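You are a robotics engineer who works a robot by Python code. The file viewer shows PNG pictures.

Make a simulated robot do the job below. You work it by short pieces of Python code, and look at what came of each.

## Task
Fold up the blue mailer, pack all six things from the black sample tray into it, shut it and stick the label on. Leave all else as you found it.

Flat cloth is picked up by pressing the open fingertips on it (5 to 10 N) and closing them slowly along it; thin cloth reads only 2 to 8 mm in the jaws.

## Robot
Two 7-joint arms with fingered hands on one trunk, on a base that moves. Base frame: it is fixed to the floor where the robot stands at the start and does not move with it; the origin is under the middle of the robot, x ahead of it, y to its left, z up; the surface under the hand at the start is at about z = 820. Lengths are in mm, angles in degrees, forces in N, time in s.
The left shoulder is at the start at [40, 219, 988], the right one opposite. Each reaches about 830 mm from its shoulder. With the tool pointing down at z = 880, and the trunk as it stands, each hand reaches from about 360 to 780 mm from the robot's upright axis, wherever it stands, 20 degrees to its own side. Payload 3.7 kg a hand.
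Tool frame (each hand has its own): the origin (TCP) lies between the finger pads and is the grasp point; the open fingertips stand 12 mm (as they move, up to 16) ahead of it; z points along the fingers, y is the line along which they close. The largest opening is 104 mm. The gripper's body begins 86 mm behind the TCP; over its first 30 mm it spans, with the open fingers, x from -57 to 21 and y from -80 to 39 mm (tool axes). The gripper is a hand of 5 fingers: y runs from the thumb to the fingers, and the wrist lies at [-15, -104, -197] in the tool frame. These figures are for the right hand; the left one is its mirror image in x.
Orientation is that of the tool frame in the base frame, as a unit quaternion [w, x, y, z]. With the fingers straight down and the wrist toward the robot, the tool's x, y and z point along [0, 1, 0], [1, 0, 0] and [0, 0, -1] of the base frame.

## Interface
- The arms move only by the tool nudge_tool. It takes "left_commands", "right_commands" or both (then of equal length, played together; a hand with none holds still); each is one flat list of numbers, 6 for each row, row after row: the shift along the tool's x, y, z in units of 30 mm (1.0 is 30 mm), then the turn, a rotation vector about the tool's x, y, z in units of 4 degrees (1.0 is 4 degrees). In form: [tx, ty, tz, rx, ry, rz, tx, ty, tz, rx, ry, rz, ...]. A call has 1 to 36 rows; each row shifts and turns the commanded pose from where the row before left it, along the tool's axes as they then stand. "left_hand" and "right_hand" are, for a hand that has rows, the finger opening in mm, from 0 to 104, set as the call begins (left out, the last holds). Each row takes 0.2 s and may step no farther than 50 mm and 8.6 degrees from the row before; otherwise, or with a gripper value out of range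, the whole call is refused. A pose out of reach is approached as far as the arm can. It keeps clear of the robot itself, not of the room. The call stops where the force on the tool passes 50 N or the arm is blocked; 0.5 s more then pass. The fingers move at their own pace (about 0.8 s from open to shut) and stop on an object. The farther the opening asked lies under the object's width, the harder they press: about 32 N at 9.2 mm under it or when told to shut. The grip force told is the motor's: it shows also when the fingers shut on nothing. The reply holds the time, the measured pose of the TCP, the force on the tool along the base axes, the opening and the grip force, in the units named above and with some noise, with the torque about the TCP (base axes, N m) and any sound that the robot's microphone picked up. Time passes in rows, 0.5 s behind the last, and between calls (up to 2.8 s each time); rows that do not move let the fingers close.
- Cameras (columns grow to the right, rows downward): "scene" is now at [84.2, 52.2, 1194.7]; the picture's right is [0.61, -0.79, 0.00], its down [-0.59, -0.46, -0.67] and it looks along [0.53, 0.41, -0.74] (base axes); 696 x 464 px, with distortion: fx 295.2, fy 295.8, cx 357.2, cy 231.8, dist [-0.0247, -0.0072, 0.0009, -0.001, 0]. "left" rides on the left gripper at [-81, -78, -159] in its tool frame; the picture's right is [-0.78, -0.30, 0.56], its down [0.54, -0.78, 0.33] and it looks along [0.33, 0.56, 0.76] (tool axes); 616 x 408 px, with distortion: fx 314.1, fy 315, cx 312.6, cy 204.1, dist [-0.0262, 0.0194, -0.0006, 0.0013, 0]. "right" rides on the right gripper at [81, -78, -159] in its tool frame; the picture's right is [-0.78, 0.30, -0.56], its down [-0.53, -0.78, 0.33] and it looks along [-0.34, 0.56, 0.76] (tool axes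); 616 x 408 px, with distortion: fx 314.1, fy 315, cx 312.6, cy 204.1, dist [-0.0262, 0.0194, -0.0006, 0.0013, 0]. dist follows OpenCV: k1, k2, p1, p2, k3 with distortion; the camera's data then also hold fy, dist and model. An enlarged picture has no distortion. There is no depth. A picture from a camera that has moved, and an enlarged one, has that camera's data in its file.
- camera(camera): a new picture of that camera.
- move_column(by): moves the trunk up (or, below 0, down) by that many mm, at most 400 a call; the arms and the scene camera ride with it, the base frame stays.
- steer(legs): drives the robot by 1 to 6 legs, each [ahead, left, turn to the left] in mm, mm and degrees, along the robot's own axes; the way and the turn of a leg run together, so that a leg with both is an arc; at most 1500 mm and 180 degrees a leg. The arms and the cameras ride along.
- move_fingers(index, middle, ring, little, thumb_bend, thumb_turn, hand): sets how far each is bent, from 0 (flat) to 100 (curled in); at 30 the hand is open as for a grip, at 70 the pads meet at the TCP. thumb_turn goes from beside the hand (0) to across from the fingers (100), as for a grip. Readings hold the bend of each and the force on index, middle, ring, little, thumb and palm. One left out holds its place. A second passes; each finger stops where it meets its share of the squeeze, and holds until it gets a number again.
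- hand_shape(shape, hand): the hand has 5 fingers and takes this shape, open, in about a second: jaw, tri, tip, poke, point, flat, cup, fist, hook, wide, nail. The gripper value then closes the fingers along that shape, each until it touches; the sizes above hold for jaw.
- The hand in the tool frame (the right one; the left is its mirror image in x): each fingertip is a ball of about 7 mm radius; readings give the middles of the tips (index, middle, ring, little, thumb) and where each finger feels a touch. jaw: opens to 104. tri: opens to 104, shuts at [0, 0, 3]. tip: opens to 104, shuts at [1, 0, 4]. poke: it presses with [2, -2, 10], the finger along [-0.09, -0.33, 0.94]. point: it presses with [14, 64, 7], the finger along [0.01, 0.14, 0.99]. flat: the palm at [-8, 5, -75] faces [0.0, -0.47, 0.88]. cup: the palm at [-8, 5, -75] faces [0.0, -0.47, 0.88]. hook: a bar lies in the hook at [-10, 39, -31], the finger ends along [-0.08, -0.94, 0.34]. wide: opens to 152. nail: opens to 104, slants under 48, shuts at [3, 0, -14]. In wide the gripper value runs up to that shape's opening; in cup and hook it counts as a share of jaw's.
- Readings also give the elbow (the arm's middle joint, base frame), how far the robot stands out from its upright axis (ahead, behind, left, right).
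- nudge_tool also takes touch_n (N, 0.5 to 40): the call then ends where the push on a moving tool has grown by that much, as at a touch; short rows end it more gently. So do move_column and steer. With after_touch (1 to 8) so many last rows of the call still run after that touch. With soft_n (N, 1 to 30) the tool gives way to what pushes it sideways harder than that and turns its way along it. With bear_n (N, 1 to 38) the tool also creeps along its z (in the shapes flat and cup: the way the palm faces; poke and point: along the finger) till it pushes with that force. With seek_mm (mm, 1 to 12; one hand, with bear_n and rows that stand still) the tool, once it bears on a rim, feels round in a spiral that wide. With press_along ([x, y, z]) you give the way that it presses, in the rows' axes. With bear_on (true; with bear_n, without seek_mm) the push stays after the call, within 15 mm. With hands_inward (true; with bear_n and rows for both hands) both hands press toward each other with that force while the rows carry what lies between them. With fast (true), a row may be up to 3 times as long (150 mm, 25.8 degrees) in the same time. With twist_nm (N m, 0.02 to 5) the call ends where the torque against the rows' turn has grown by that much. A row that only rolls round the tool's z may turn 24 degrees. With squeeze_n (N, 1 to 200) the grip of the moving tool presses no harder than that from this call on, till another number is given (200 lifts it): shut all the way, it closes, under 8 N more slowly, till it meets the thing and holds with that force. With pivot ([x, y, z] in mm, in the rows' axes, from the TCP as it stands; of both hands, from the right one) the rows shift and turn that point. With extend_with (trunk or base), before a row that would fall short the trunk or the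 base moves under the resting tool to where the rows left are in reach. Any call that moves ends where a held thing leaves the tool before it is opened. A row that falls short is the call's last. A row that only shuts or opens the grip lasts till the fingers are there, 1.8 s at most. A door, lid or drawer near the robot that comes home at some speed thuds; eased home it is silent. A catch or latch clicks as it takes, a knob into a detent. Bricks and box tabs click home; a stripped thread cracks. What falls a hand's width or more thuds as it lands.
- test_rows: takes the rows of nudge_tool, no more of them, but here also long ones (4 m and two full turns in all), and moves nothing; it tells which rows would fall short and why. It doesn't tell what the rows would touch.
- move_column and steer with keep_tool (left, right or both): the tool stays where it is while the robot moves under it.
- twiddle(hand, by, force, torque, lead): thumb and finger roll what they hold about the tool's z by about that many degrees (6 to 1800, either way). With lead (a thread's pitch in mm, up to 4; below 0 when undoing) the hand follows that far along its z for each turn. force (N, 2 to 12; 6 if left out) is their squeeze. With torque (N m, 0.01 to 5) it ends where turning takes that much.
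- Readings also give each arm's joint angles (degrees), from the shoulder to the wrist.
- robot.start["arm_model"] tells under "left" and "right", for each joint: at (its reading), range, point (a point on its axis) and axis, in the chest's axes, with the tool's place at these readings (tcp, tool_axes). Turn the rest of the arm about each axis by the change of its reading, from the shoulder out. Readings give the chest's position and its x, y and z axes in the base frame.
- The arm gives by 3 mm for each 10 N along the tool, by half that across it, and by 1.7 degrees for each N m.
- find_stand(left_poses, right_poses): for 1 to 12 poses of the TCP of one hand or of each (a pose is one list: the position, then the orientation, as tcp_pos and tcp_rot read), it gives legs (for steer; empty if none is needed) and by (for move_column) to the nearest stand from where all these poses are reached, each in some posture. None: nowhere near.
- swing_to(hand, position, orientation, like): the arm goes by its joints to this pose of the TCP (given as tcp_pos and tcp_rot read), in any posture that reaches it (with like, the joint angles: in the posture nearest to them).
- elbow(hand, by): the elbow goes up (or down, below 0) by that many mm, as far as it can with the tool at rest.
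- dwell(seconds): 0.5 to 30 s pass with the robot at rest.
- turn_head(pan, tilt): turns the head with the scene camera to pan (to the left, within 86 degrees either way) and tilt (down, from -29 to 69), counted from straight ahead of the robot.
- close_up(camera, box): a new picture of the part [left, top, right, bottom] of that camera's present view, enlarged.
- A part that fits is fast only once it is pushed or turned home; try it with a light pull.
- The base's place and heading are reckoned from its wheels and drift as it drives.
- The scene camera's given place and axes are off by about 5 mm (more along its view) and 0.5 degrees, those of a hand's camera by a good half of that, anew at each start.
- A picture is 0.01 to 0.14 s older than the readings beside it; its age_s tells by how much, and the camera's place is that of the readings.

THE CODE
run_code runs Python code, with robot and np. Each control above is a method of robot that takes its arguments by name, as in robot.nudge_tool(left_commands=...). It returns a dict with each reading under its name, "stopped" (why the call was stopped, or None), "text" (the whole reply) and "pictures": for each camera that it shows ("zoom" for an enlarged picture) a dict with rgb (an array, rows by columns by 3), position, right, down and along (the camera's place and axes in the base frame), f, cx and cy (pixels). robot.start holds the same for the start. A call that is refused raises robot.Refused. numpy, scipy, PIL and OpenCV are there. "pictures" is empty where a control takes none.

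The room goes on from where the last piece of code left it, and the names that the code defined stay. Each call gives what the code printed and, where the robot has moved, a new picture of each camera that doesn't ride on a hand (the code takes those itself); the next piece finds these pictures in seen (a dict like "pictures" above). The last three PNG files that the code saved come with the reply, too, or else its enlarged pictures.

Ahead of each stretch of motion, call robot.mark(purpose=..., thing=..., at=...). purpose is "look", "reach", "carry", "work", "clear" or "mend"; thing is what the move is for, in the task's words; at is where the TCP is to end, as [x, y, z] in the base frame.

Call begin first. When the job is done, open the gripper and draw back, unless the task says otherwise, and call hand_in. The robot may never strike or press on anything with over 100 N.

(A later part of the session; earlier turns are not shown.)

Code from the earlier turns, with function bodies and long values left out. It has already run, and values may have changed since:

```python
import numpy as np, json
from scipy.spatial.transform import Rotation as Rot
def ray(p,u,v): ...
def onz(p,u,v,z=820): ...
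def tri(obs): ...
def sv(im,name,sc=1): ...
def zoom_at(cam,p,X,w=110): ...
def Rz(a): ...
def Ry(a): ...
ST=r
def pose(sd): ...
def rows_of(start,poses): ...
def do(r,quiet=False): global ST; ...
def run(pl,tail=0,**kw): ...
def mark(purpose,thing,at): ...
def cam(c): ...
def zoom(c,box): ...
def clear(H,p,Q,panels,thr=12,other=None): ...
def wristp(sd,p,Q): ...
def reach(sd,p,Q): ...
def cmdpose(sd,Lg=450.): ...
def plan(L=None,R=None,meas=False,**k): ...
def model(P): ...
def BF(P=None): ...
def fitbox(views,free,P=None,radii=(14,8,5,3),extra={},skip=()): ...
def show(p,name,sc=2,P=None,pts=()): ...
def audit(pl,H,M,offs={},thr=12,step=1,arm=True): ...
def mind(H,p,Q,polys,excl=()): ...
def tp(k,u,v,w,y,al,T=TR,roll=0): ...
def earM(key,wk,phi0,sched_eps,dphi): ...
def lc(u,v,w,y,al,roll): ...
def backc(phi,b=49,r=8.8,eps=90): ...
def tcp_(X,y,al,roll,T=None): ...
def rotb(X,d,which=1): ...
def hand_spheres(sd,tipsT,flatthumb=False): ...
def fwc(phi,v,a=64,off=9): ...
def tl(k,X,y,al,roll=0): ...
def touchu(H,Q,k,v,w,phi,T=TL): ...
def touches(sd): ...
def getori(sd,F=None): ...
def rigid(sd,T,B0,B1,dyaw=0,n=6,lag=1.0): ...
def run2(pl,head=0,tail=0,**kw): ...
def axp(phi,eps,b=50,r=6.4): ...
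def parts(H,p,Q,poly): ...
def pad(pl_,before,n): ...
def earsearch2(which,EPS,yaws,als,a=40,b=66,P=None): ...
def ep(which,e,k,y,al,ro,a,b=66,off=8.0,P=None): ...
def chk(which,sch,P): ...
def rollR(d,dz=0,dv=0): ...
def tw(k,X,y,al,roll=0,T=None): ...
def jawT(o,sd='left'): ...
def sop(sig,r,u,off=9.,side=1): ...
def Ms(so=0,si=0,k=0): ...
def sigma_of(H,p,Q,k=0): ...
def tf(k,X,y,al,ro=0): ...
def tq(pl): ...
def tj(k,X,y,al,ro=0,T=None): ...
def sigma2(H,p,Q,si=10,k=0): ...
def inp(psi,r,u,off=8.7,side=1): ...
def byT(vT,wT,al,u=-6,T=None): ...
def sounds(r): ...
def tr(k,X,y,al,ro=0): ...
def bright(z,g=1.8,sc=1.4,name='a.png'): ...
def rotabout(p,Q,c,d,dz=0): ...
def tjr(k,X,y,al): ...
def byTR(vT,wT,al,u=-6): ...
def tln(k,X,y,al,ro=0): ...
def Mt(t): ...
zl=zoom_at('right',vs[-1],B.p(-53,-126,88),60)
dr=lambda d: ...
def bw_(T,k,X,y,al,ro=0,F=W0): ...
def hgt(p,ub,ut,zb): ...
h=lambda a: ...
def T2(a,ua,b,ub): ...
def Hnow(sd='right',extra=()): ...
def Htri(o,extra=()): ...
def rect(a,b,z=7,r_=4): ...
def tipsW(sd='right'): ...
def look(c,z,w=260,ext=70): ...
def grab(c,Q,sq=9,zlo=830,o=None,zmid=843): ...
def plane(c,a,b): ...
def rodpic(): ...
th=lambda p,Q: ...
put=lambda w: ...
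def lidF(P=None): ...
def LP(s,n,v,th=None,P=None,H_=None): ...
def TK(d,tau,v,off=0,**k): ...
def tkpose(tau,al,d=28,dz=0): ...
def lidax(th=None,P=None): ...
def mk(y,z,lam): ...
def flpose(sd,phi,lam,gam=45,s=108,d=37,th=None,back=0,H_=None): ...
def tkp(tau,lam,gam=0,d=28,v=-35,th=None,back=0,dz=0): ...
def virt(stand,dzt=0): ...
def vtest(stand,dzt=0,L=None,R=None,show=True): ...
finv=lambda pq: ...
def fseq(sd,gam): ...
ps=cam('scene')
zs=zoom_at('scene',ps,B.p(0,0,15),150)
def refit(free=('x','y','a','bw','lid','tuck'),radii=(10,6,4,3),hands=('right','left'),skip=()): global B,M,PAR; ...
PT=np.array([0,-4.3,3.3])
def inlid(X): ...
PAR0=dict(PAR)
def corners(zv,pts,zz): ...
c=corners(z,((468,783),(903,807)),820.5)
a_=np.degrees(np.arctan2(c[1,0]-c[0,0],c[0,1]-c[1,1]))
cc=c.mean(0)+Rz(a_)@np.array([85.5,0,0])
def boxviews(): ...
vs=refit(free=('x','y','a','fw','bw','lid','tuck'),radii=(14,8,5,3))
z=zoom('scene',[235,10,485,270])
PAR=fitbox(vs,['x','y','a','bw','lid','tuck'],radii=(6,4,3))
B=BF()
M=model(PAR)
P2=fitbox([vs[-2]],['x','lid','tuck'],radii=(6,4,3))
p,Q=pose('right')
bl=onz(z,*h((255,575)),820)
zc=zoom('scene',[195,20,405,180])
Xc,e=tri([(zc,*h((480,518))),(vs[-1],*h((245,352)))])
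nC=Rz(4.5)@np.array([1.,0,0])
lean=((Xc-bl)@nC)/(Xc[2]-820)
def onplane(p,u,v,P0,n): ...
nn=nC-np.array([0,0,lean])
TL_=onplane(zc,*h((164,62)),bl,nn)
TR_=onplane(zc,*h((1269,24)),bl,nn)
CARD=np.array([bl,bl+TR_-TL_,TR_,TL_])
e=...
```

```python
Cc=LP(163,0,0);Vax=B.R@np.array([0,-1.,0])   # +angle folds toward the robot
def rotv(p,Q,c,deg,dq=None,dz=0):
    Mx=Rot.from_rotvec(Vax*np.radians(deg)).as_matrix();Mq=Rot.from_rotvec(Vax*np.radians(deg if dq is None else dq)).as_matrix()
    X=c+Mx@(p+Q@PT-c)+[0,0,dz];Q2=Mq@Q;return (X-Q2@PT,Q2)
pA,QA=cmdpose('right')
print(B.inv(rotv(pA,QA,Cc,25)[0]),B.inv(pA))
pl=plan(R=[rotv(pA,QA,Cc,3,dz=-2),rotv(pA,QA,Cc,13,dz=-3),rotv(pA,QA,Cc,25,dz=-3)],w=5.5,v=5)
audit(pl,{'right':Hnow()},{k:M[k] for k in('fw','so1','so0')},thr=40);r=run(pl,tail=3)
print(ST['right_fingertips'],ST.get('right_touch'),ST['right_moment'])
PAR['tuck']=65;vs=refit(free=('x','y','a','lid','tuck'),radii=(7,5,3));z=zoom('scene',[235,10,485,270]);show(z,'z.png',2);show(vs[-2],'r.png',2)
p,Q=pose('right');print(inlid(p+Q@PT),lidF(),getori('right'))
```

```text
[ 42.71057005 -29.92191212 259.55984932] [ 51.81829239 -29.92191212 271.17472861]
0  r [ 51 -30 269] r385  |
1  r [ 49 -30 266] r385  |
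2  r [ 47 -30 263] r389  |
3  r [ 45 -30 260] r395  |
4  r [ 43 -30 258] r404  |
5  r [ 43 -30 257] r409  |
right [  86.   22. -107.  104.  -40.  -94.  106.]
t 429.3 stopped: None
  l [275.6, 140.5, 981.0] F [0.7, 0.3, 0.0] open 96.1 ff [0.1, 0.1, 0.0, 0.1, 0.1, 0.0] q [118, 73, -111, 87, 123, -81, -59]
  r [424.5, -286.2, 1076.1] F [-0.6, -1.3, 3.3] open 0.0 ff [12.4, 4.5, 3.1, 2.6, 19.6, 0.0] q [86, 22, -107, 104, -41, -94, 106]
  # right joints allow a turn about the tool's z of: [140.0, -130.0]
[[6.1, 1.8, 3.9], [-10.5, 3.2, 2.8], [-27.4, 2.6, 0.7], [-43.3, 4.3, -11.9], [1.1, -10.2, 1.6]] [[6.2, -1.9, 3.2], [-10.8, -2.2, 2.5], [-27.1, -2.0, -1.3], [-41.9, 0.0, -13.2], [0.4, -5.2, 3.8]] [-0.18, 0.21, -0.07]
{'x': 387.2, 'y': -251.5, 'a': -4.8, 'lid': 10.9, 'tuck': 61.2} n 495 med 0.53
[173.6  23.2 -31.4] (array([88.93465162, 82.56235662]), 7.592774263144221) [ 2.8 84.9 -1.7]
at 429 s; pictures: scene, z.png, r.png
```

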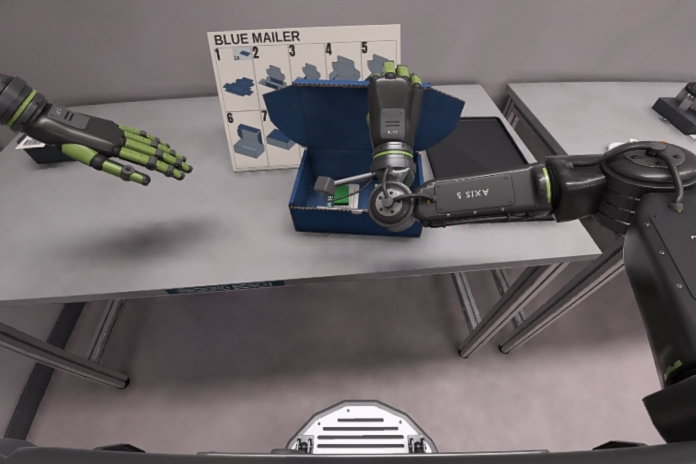

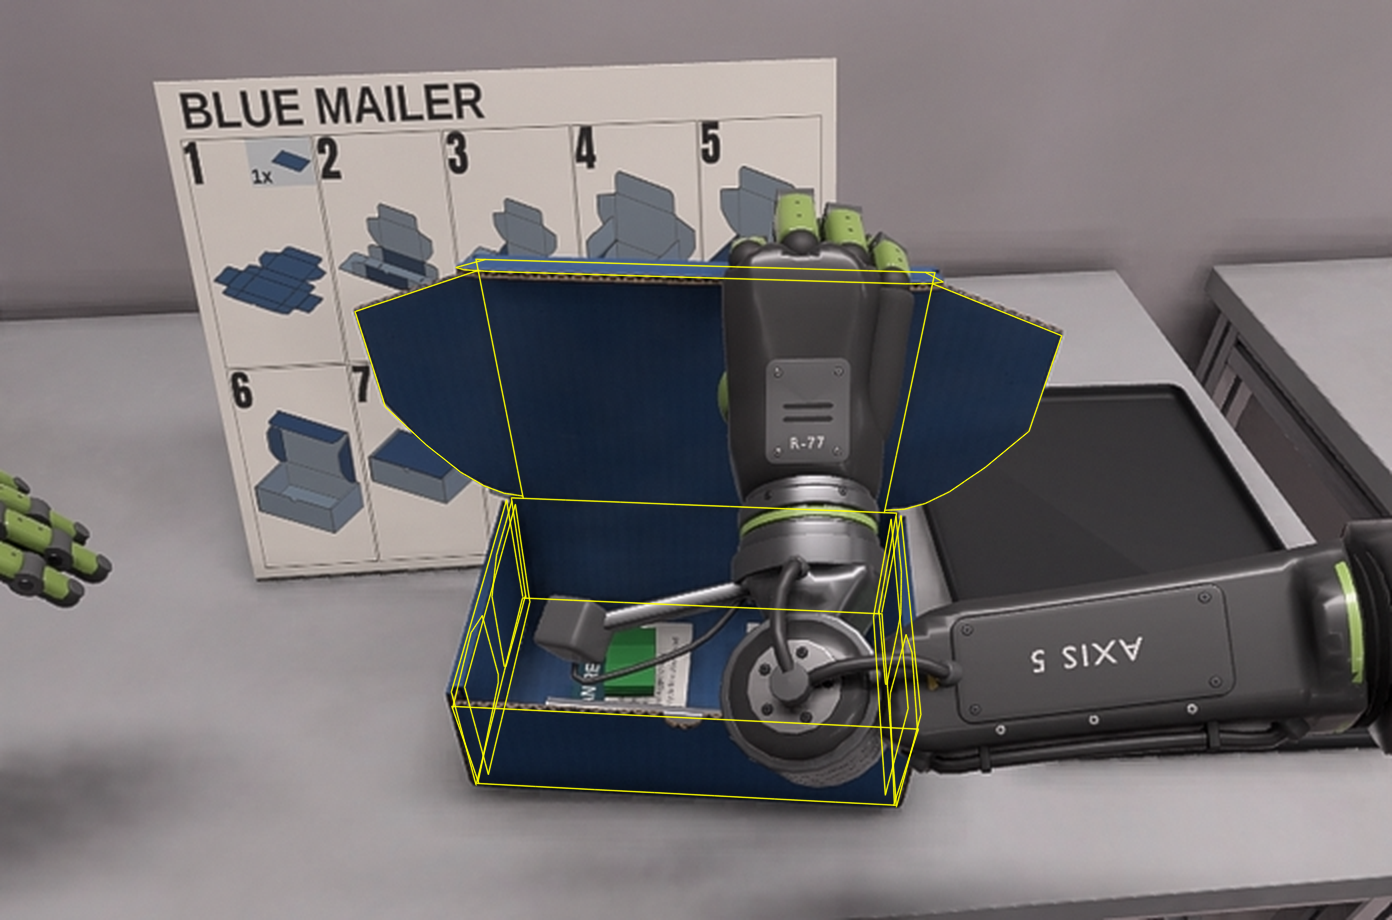

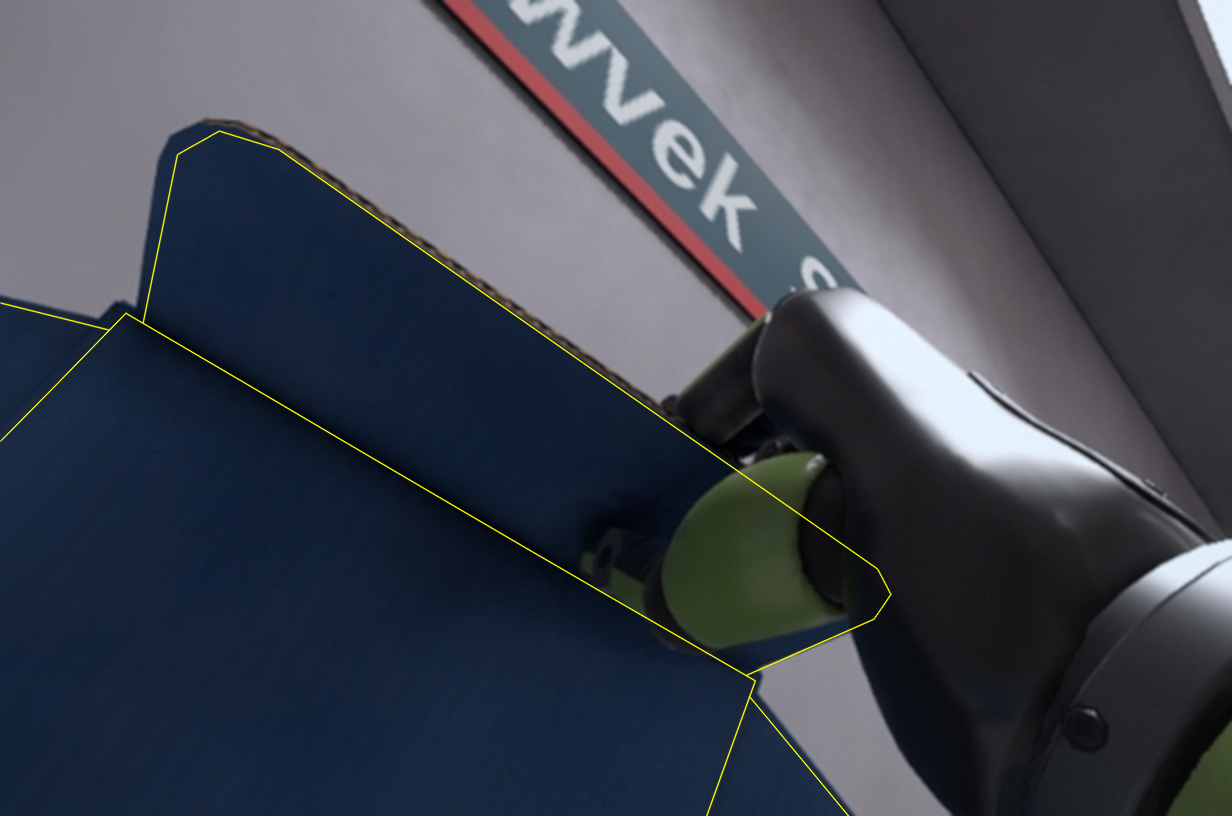

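```python
Cc=LP(163,0,0);pA,QA=cmdpose('right');bk_=B.R@np.array([1.,0,0])
def sh(pq,d): return (pq[0]+d,pq[1])
pl=plan(R=[sh(rotv(pA,QA,Cc,12,dq=2,dz=-2),bk_*1),sh(rotv(pA,QA,Cc,24,dq=3,dz=-4),bk_*2.5),sh(rotv(pA,QA,Cc,34,dq=4,dz=-5),bk_*3.5)],w=5.5,v=4)
audit(pl,{'right':Hnow()},{k:M[k] for k in('fw','so1','so0')},thr=45,step=2);r=run(pl,tail=3)
print(ST['right_fingertips'],ST.get('right_touch'),ST['right_moment'])
PAR['tuck']=94;vs=refit(free=('x','y','a','lid','tuck'),radii=(9,6,4,3));z=zoom('scene',[235,10,485,270]);show(z,'z.png',2);show(vs[-2],'r.png',2)
p,Q=pose('right');print(inlid(p+Q@PT),lidF(),getori('right'))
```

```text
0  r [ 41 -30 254] r413  |
2  r [ 41 -30 247] r420 fw:wrist 44 |
4  r [ 43 -30 239] r427 fw:wrist 32 |
right [  83.   20. -109.   98.  -47.  -95.  109.]
t 431.2 stopped: None
  l [273.4, 140.8, 981.0] F [-0.6, 0.6, -1.3] open 96.1 ff [0.0, 0.0, 0.0, 0.0, 0.1, 0.2] q [118, 73, -111, 87, 123, -81, -59]
  r [426.6, -285.7, 1064.3] F [-2.2, -3.2, 12.6] open 0.0 ff [15.2, 8.2, 4.8, 0.1, 14.7, 0.1] q [83, 20, -109, 98, -48, -95, 109]
  # right joints allow a turn about the tool's z of: [130.0, -200.0]
[[7.0, 4.6, 6.0], [-10.5, 4.0, 3.4], [-26.6, 3.4, 0.7], [-43.0, 2.7, -12.7], [1.0, -8.0, 2.0]] [[7.4, 0.1, 4.2], [-10.8, 0.3, 4.4], [-27.4, -0.6, 1.3], None, [0.9, -3.2, 1.3]] [-0.12, -0.16, -0.07]
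{'x': 387.1, 'y': -251.5, 'a': -4.8, 'lid': 9.2, 'tuck': 89.9} n 518 med 0.55
[161.1  27.  -30.8] (array([88.93465162, 82.56235662]), 5.910056083484989) [ 2.4 89.9 -1.8]
at 431 s; pictures: scene, z.png, r.png
```

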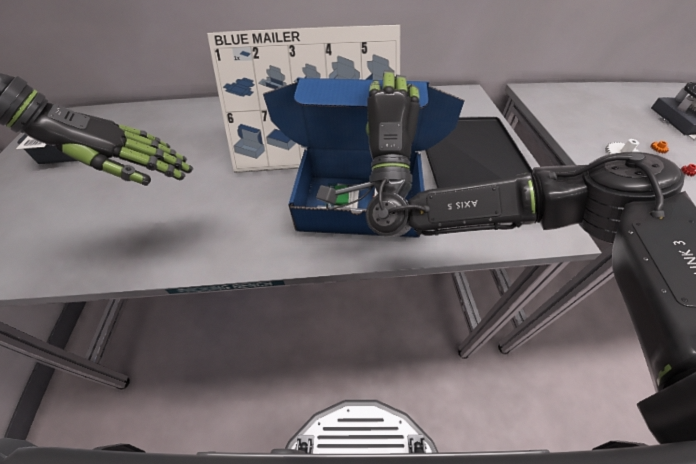

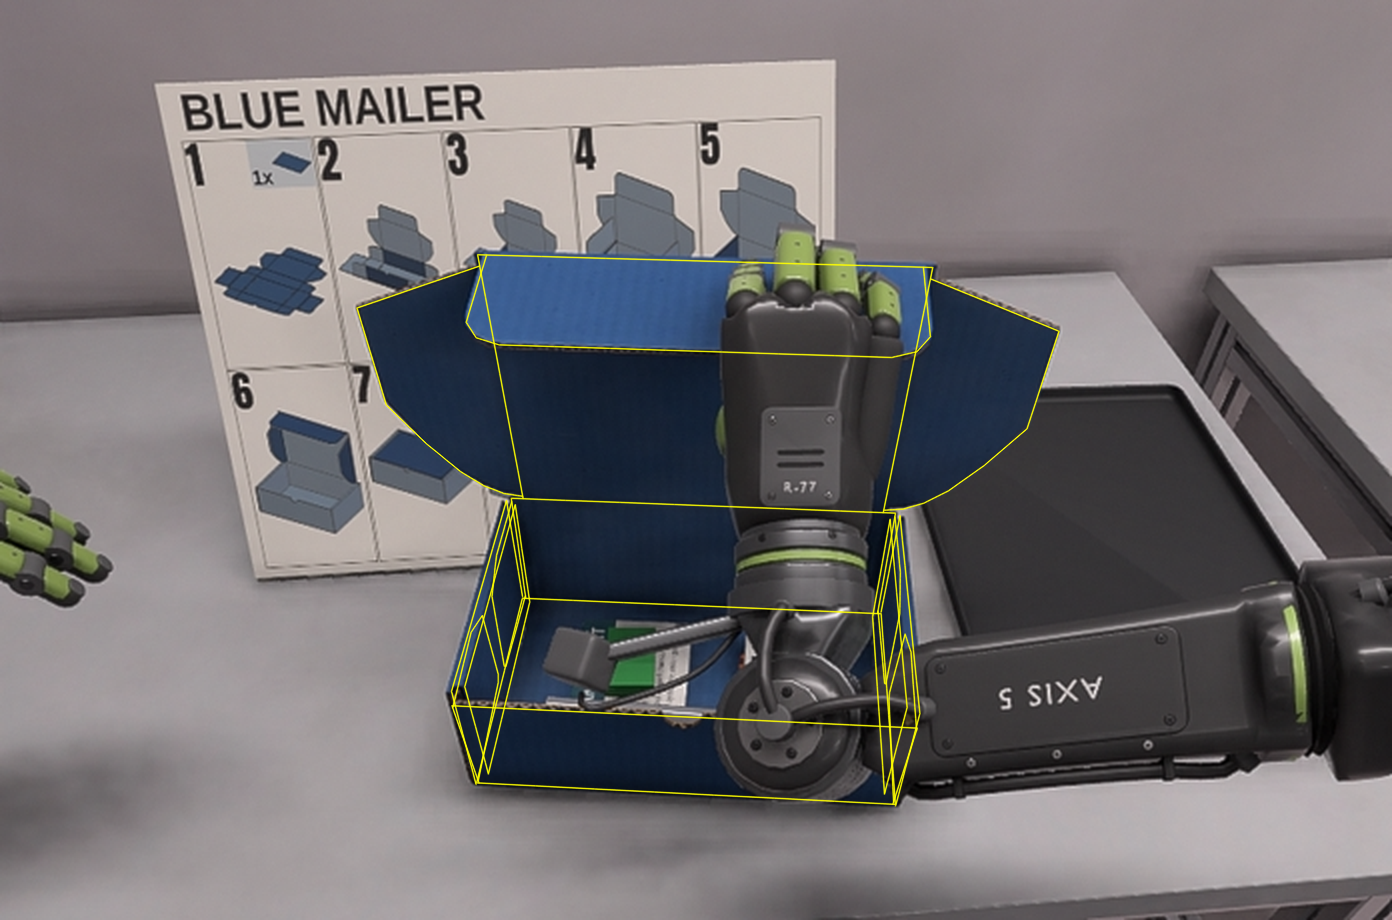

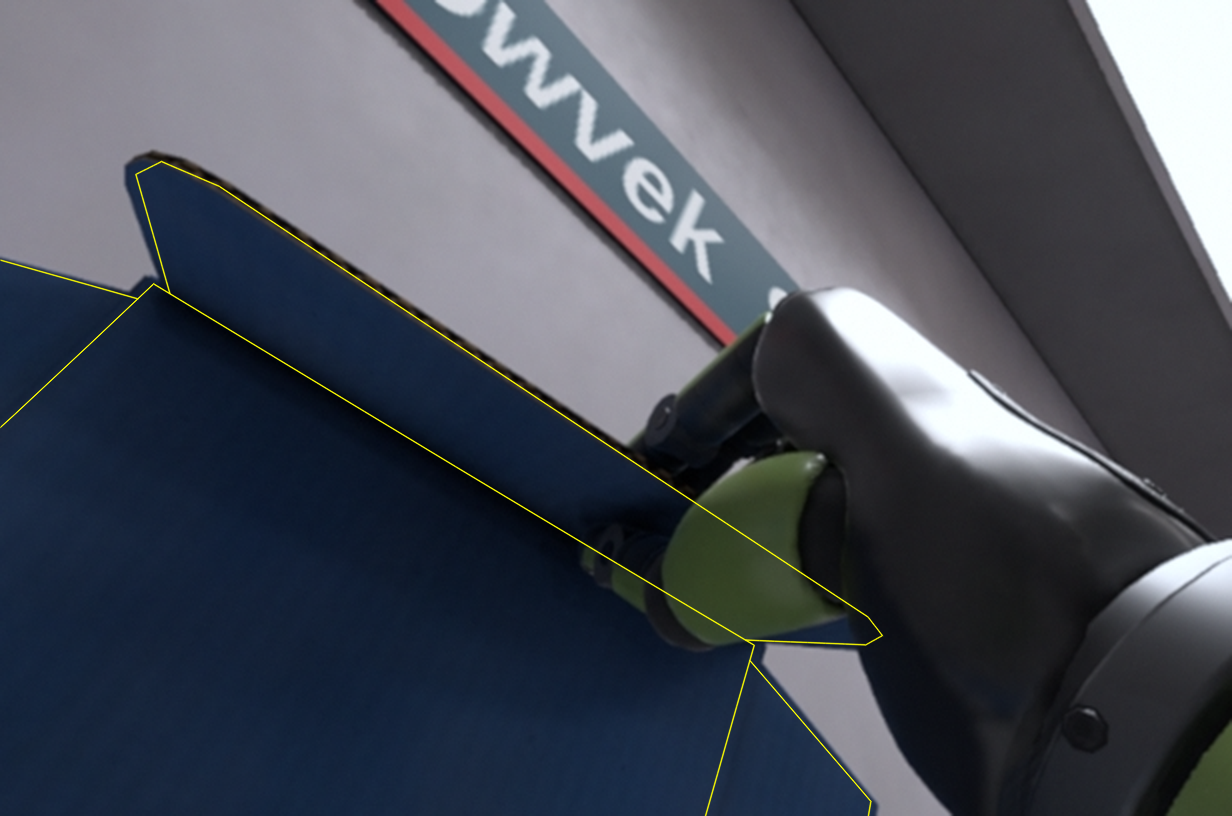

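```python
Cc=LP(163,0,0);pA,QA=cmdpose('right')
pl=plan(R=[(pA+[0,0,-8]+bk_*3,QA)],v=3,ease=False);r=run(pl,tail=2)
print(ST['right_fingertips'],ST.get('right_touch'),ST['right_moment'])
PAR['tuck']=104;vs=refit(free=('x','y','a','lid','tuck'),radii=(9,6,4,3));show(vs[-2],'r.png',1.5)
p,Q=pose('right');print(inlid(p+Q@PT),lidF(),getori('right'))
zl=zoom_at('left',vs[-1],LP(3,0,125),60);sv(bright(zl['rgb']) if 1 else zl['rgb'],'l.png',2)
ps=cam('scene');zs=zoom_at('scene',ps,LP(3,0,125),40);sv(zs['rgb'],'z.png',2)
```

```text
t 432.3 stopped: None
  l [273.5, 140.8, 980.9] F [0.5, 0.0, 0.5] open 96.1 ff [0.0, 0.1, 0.0, 0.1, 0.1, 0.0] q [118, 73, -111, 87, 123, -81, -59]
  r [429.1, -286.4, 1060.9] F [-2.1, -0.4, 17.2] open 0.0 ff [19.5, 9.1, 6.2, 0.1, 17.1, 0.1] q [82, 20, -109, 97, -49, -95, 110]
  # right joints allow a turn about the tool's z of: [130.0, -200.0]
[[6.5, 5.1, 5.3], [-11.0, 5.1, 4.7], [-26.6, 3.4, 0.7], [-42.0, 3.1, -12.8], [1.0, -8.0, 2.0]] [[6.6, 0.8, 5.4], [-12.3, 1.1, 6.2], [-27.2, 0.5, 1.4], None, [1.2, -3.1, 0.6]] [-0.17, -0.27, -0.1]
{'x': 387.2, 'y': -251.2, 'a': -4.9, 'lid': 8.6, 'tuck': 99.7} n 524 med 0.62
[157.2  26.5 -31.5] (array([88.93465162, 82.56235662]), 5.268682754595588) [ 2.6 90.4 -1.7]
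Traceback (most recent call last):
  File "code229", line 6, in <module>
    zl=zoom_at('left',vs[-1],LP(3,0,125),60);sv(bright(zl['rgb']) if 1 else zl['rgb'],'l.png',2)
                                                ~~~~~~^^^^^^^^^^^
  File "code139", line 2, in bright
    def bright(z,g=1.8,sc=1.4,name='a.png'): sv(np.clip(z['rgb'].astype(float)*g,0,255).astype(np.uint8),name,sc)
                                                        ~^^^^^^^
IndexError: only integers, slices (`:`), ellipsis (`...`), numpy.newaxis (`None`) and integer or boolean arrays are valid indices
at 432 s; pictures: scene, r.png
```

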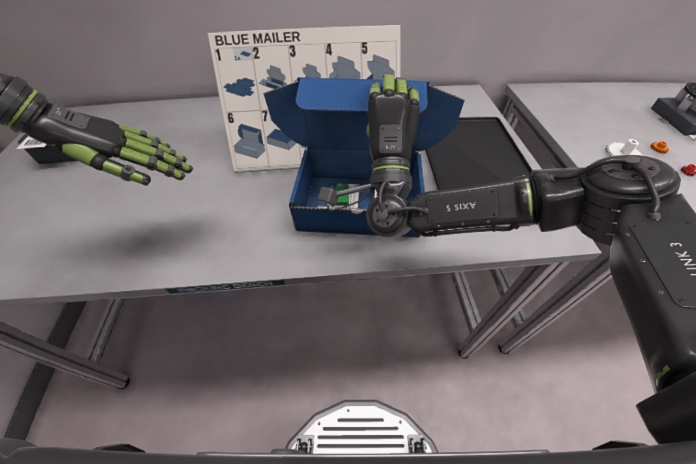

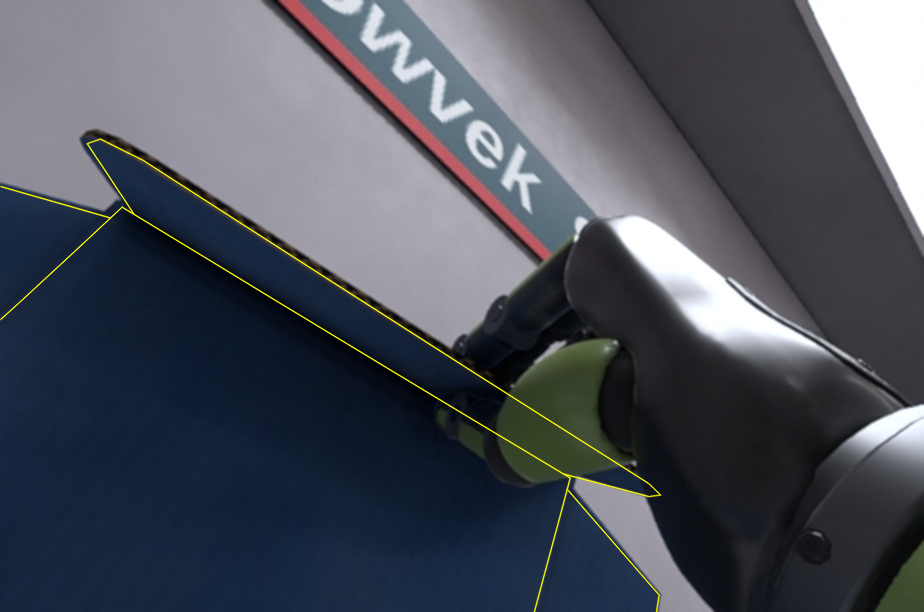

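```python
zl=zoom_at('left',vs[-1],LP(3,0,125),70);bright(zl,1.8,2,'l.png')
ps=cam('scene');zs=zoom_at('scene',ps,LP(3,0,125),50);bright(zs,1.8,2,'z.png')
```

```text
at 432 s; pictures: l.png, z.png
```

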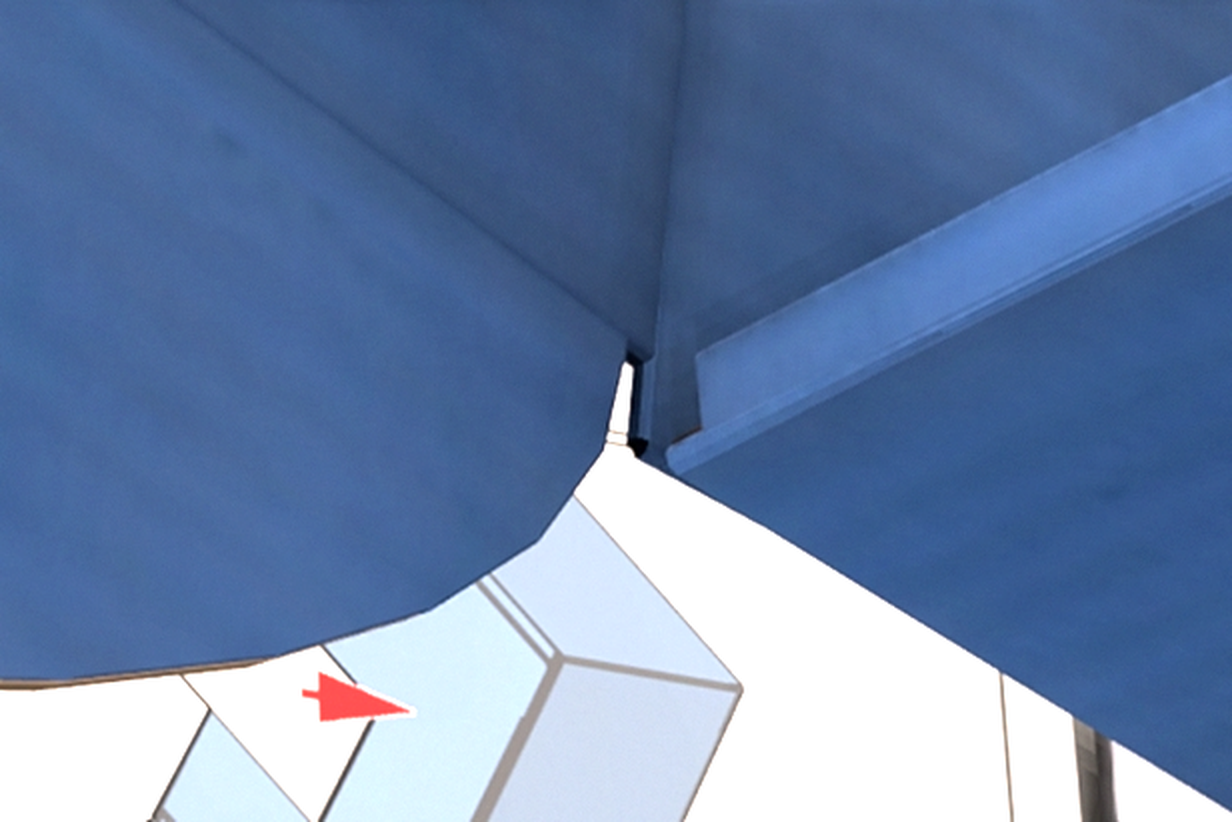

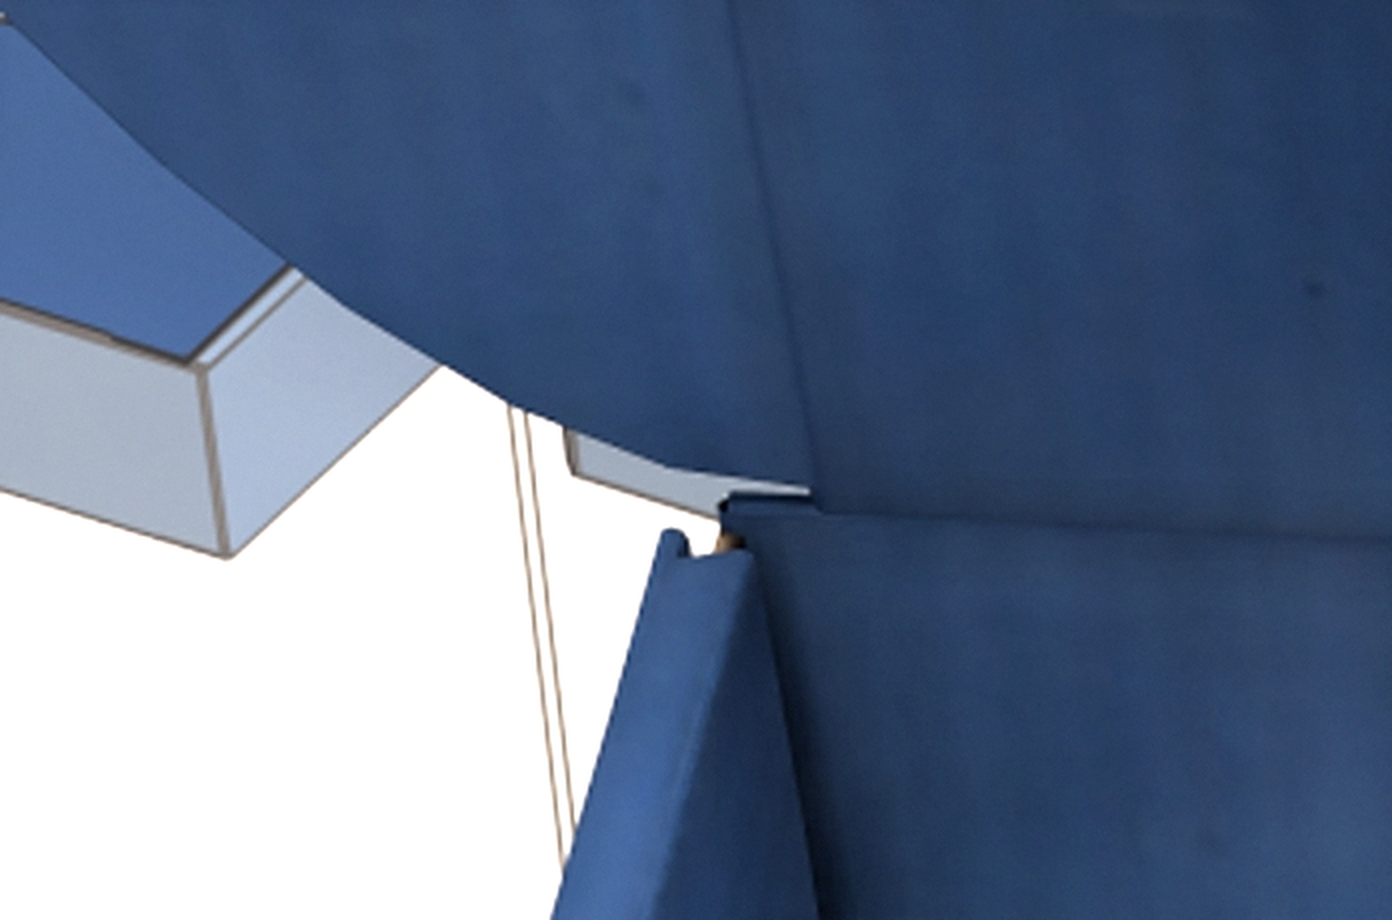

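```python
PT=np.array([0,-2.5,3.3])
FP=dict(s=112,d=27,gam=45);LAM=-15
def fl(sd,phi,th=None,back=0,lam=None,**k): return flpose(sd,phi,LAM if lam is None else lam,th=th,back=back,**{**FP,**k})
def Mat(**k):
    P=dict(PAR);th=k.pop('th',None);P.update(k)
    if th is not None: P['lid']=th+90-P['bw']
    m=model(P);m['card']=CARD;return m
HJ=lambda sd,o:hand_spheres(sd,jawT(o,sd))
pA,QA=cmdpose('right')
relR=[(pA+[0,0,14],Ry(5)@QA if 0 else QA),tkp(58,18,d=27,v=-31,th=4),tkp(55,18,d=27,v=-34,th=4,back=58),(B.p(0,-150,300),fl('right',2,th=3)[1]@np.eye(3) if 0 else B.r(0,35,22)),fl('right',2,th=3,back=105),fl('right',2,th=3,back=62)]
pL,QL=cmdpose('left')
preL=[fl('left',2,th=3,back=130),fl('left',2,th=3,back=62)]
pl=plan(L=preL,R=relR,v=34,w=7)
audit(pl,{'right':HJ('right',52),'left':HJ('left',52)},Mat(th=3,tuck=52),thr=20);print(tq(pl))
seq=lambda sd:[fl(sd,2,th=3),fl(sd,25,th=0),fl(sd,50,th=-2),fl(sd,75,th=0),fl(sd,96,th=2),fl(sd,96,th=15),fl(sd,96,th=30),fl(sd,96,th=44),fl(sd,96,th=44,back=55)]
a={sd+'_commands':rows_of(pl[sd][0],pl[sd][1][2::3]+[pl[sd][1][-1]]+seq(sd)) for sd in pl};print(len(a['left_commands'])//6,[x for x in robot.test_rows(**a)['text'].split('\n')][:2])
for phi,th in((2,3),(50,-2),(96,2),(96,30),(96,44),(96,50)):
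    m=Mat(th=th,tuck=52,fl0=phi,fl1=phi);m2={k:v for k,v in m.items() if k not in('fl0','fl1')}
    print(phi,th,np.round(B.inv(wristp('right',*fl('right',phi,th=th)))),clear(HJ('right',2),*fl('right',phi,th=th),m2,25,(HJ('left',2),*fl('left',phi,th=th))))
```

```text
0  l [-138  380  168] r481  | r [ 47 -30 244] r431 tuck:index -8 |
1  l [-122  376  183] r497  | r [ 50 -31 255] r419 tuck:little -2 |
2  l [-103  371  199] r516  | r [ 37 -32 274] r399 tuck:little 15 |
3  l [-84 366 214] r536  | r [  7 -34 290] r368  |
4  l [-64 359 229] r554  | r [ -1 -38 294] r351  |
5  l [-44 352 242] r572  | r [ -3 -51 296] r336  |
6  l [-25 343 254] r589  | r [ -3 -71 298] r324  |
7  l [ -6 334 264] r602  | r [ -3 -93 299] r315  |
8  l [ 10 325 271] r613 IK1  | r [  -2 -117  299] r313  |
9  l [ 25 314 277] r621 IK7  | r [  -1 -137  300] r318  |
10  l [ 39 304 281] r627 IK10  | r [   0 -153  300] r329  |
11  l [ 50 293 284] r629 IK12  | r [   6 -166  299] r348  |
12  l [ 60 281 286] r629 IK12  | r [  16 -180  297] r375  |
13  l [ 67 270 287] r627 IK10  | r [  30 -192  294] r409  |
14  l [ 73 257 288] r621 IK7  | r [  45 -203  290] r445  |
15  l [ 76 245 288] r613 IK1  | r [  59 -212  284] r482  |
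16  l [ 78 227 284] r604  | r [  71 -218  278] r517  |
17  l [ 80 210 266] r596  | r [  79 -220  271] r547  |
18  l [ 81 196 249] r590  | r [  81 -201  250] r543  |
19  l [ 81 189 240] r587  | r [  81 -189  240] r539  |
left [ 104.   32. -105.   40.  146.  -65.    5.]
right [ 84.  41. -58.  64. 100. -70.  33.]
left hand would fall short: row 10, 11 (row 10: joint 4 at its end (1 is at the shoulder); short by 21.0 mm and 5.0 degrees; another posture of the arm reaches the last pose; with extend_with the robot looks for a place from which the rows are in reach)
16 ['left hand would fall short: row 4, 5, 6 (row 4: the arm is stretched; short by 50.0 mm and 15.0 degrees; another posture of the arm reaches the last pose; with extend_with the robot looks for a place from which the rows are in reach)', 'left fingertips at the last pose, as now bent (base frame): [[334.0, -34.0, 971.0], [341.0, -27.0, 947.0], [334.0, -36.0, 927.0], [316.0, -56.0, 905.0], [302.0, -63.0, 1002.0]]']
2 3 [  22. -308.  336.] lid:index 15
50 -2 [ -80. -205.  346.] lid:index 15
96 2 [-107.  -50.  333.] lid:index 15; other wrist-wrist -3
96 30 [-202.  -50.  212.] lid:index 15; other wrist-wrist -3
96 44 [-224.  -50.  137.] fw:palm 10; lid:index 15; fe1:little 10; so1:little 9; si1:little 10; other wrist-wrist -3
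96 50 [-228.  -50.  104.] fw:palm 1; lid:index 15; fe1:little -1; so1:little -3; si1:little -1; other wrist-wrist -3
at 432 s; pictures: scene
```

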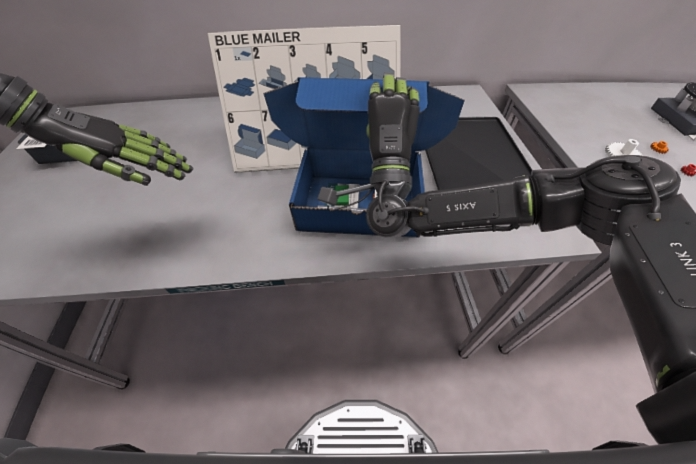

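```python
FP=dict(s=117,d=27,gam=45);LAM=-3
relR=[(pA+[0,0,14],QA),tkp(58,18,d=27,v=-31,th=4),tkp(55,18,d=27,v=-36,th=4,back=58),(B.p(0,-140,298),B.r(0,35,22)),fl('right',2,th=3,back=98),fl('right',2,th=3,back=62)]
q1=fl('left',2,th=3,back=62)
preL=[(B.p(-30,262,250),Rot.from_rotvec(.62*Rot.from_matrix(q1[1]@QL.T).as_rotvec()).as_matrix()@QL),fl('left',2,th=3,back=85),q1]
pl=plan(L=preL,R=relR,v=34,w=7)
audit(pl,{'right':HJ('right',52),'left':HJ('left',52)},Mat(th=3,tuck=52),thr=24);print(tq(pl))
SEQ=[(2,3,-3),(25,0,-4),(50,-2,-8),(75,0,-16),(95,2,-23),(95,15,-23),(95,30,-23),(95,45,-23)]
seq=lambda sd:[fl(sd,a,th=b,lam=c) for a,b,c in SEQ]+[fl(sd,95,th=45,back=55,lam=-23)]
a={sd+'_commands':rows_of(pl[sd][0],pl[sd][1][2::3]+[pl[sd][1][-1]]+seq(sd)) for sd in pl};print(len(a['left_commands'])//6,[x for x in robot.test_rows(**a)['text'].split('\n')][:2])
for phi,th,lm in SEQ:
    m=Mat(th=th,tuck=52,fl0=phi,fl1=phi);m2={k:v for k,v in m.items() if k not in('fl0','fl1')}
    print(phi,th,np.round(B.inv(wristp('right',*fl('right',phi,th=th,lam=lm)))),round(reach('left',*fl('left',phi,th=th,lam=lm))),clear(HJ('right',2),*fl('right',phi,th=th,lam=lm),m2,25,(HJ('left',2),*fl('left',phi,th=th,lam=lm))))
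```

```text
0  l [-142  376  166] r475  | r [ 47 -30 244] r431 tuck:index -9 |
1  l [-135  364  177] r478  | r [ 50 -31 255] r420 tuck:little -3 |
2  l [-126  352  188] r483  | r [ 40 -32 272] r401 tuck:little 15 |
3  l [-116  340  200] r488  | r [ 11 -35 288] r371 tuck:index 22 |
4  l [-106  328  210] r492  | r [  0 -39 293] r352  |
5  l [-94 316 219] r497  | r [ -2 -48 295] r339  |
6  l [-82 305 228] r501  | r [ -3 -63 296] r328  |
7  l [-70 293 235] r505  | r [ -3 -81 297] r319 tuck:middle 23 |
8  l [-57 283 241] r509  | r [  -2 -101  298] r316  |
9  l [-44 272 246] r512  | r [  -1 -120  298] r318  |
10  l [-30 262 250] r515  | r [   0 -137  298] r325  |
11  l [-13 253 253] r520  | r [   4 -152  297] r339  |
12  l [  8 245 255] r530  | r [  16 -169  295] r363  |
13  l [ 31 237 258] r540  | r [  33 -185  292] r395  |
14  l [ 52 229 260] r549  | r [  51 -200  287] r430  |
15  l [ 69 220 261] r553  | r [  67 -210  280] r466  |
16  l [ 78 210 262] r550  | r [  77 -215  273] r495  |
17  l [ 80 197 254] r543  | r [  80 -201  255] r497  |
18  l [ 81 190 245] r540  | r [  81 -190  245] r493  |
left [ 111.   42. -113.   63.  144.  -43.   13.]
right [ 81.  48. -59.  80.  90. -57.  46.]
every row is in reach
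16 ['every row is in reach', 'left fingertips at the last pose, as now bent (base frame): [[345.0, -33.0, 973.0], [354.0, -28.0, 949.0], [346.0, -35.0, 929.0], [325.0, -52.0, 907.0], [308.0, -58.0, 1002.0]]']
2 3 [ -22. -296.  329.] 528 lid:index 16
25 0 [ -68. -247.  335.] 473 lid:index 16
50 -2 [ -93. -182.  346.] 445 lid:index 16
75 0 [-109. -126.  345.] 432 lid:index 15
95 2 [-114.  -84.  341.] 434 lid:index 14
95 15 [-167.  -84.  288.] 379 lid:index 14
95 30 [-212.  -84.  215.] 344 lid:index 14
95 45 [-236.  -84.  133.] 350 fw:palm 18; lid:index 14; fe1:little 13; so1:little 11; si1:little 13
at 432 s; pictures: scene
```

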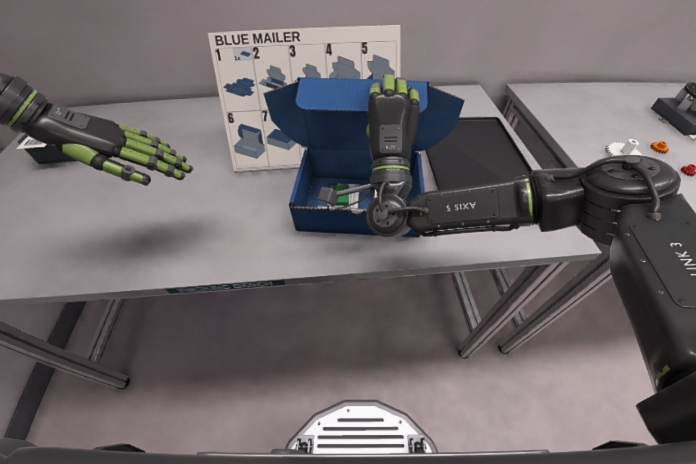

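```python
mark('reach','blue mailer side flaps',fl('right',2,th=3)[0])
r=do(robot.hand_shape(shape='jaw',hand='left'))
r=run2(pl,head=1,right_hand=52,left_hand=52)
PAR['tuck']=52;vs=refit(free=('x','y','a','bw','lid','tuck','fl0','fl1'),radii=(12,8,5,3));z=zoom('scene',[225,10,495,270]);show(z,'z.png',2);show(vs[-2],'r.png',1.5);show(vs[-1],'l.png',1.5);print(lidF())
```

```text
t 433.2 stopped: None
  l [273.6, 140.7, 981.0] F [0.3, 0.4, -0.8] open 100.0 ff [0.0, 0.1, 0.0, 0.1, 0.0, 0.1] q [118, 73, -111, 87, 123, -81, -59]
  r [429.2, -286.4, 1060.8] F [-2.3, -1.5, 17.0] open 0.0 ff [19.5, 9.2, 6.3, 0.0, 17.0, 0.0] q [82, 20, -109, 97, -49, -95, 110]
t 440.7 stopped: None
  l [483.4, -69.9, 1067.1] F [-0.6, -0.3, 0.1] open 51.5 ff [0.0, 0.0, 0.0, 0.1, 0.0, 0.1] q [110, 43, -110, 65, 140, -43, 16]
  r [450.5, -448.7, 1066.3] F [-0.4, -0.9, 0.5] open 52.9 ff [0.0, 0.0, 0.0, 0.0, 0.1, 0.0] q [82, 49, -60, 81, 91, -57, 47]
  # left joints allow a turn about the tool's z of: [50.0, -80.0]
  # right joints allow a turn about the tool's z of: [100.0, -80.0]
{'x': 387.3, 'y': -251.7, 'a': -4.7, 'bw': 87.0, 'lid': -0.9, 'tuck': 69.4, 'fl0': 0.2, 'fl1': 1.5} n 632 med 0.57
(array([88.52921653, 82.58493647]), -3.9922535167458477)
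at 441 s; pictures: scene, z.png, r.png, l.png
```

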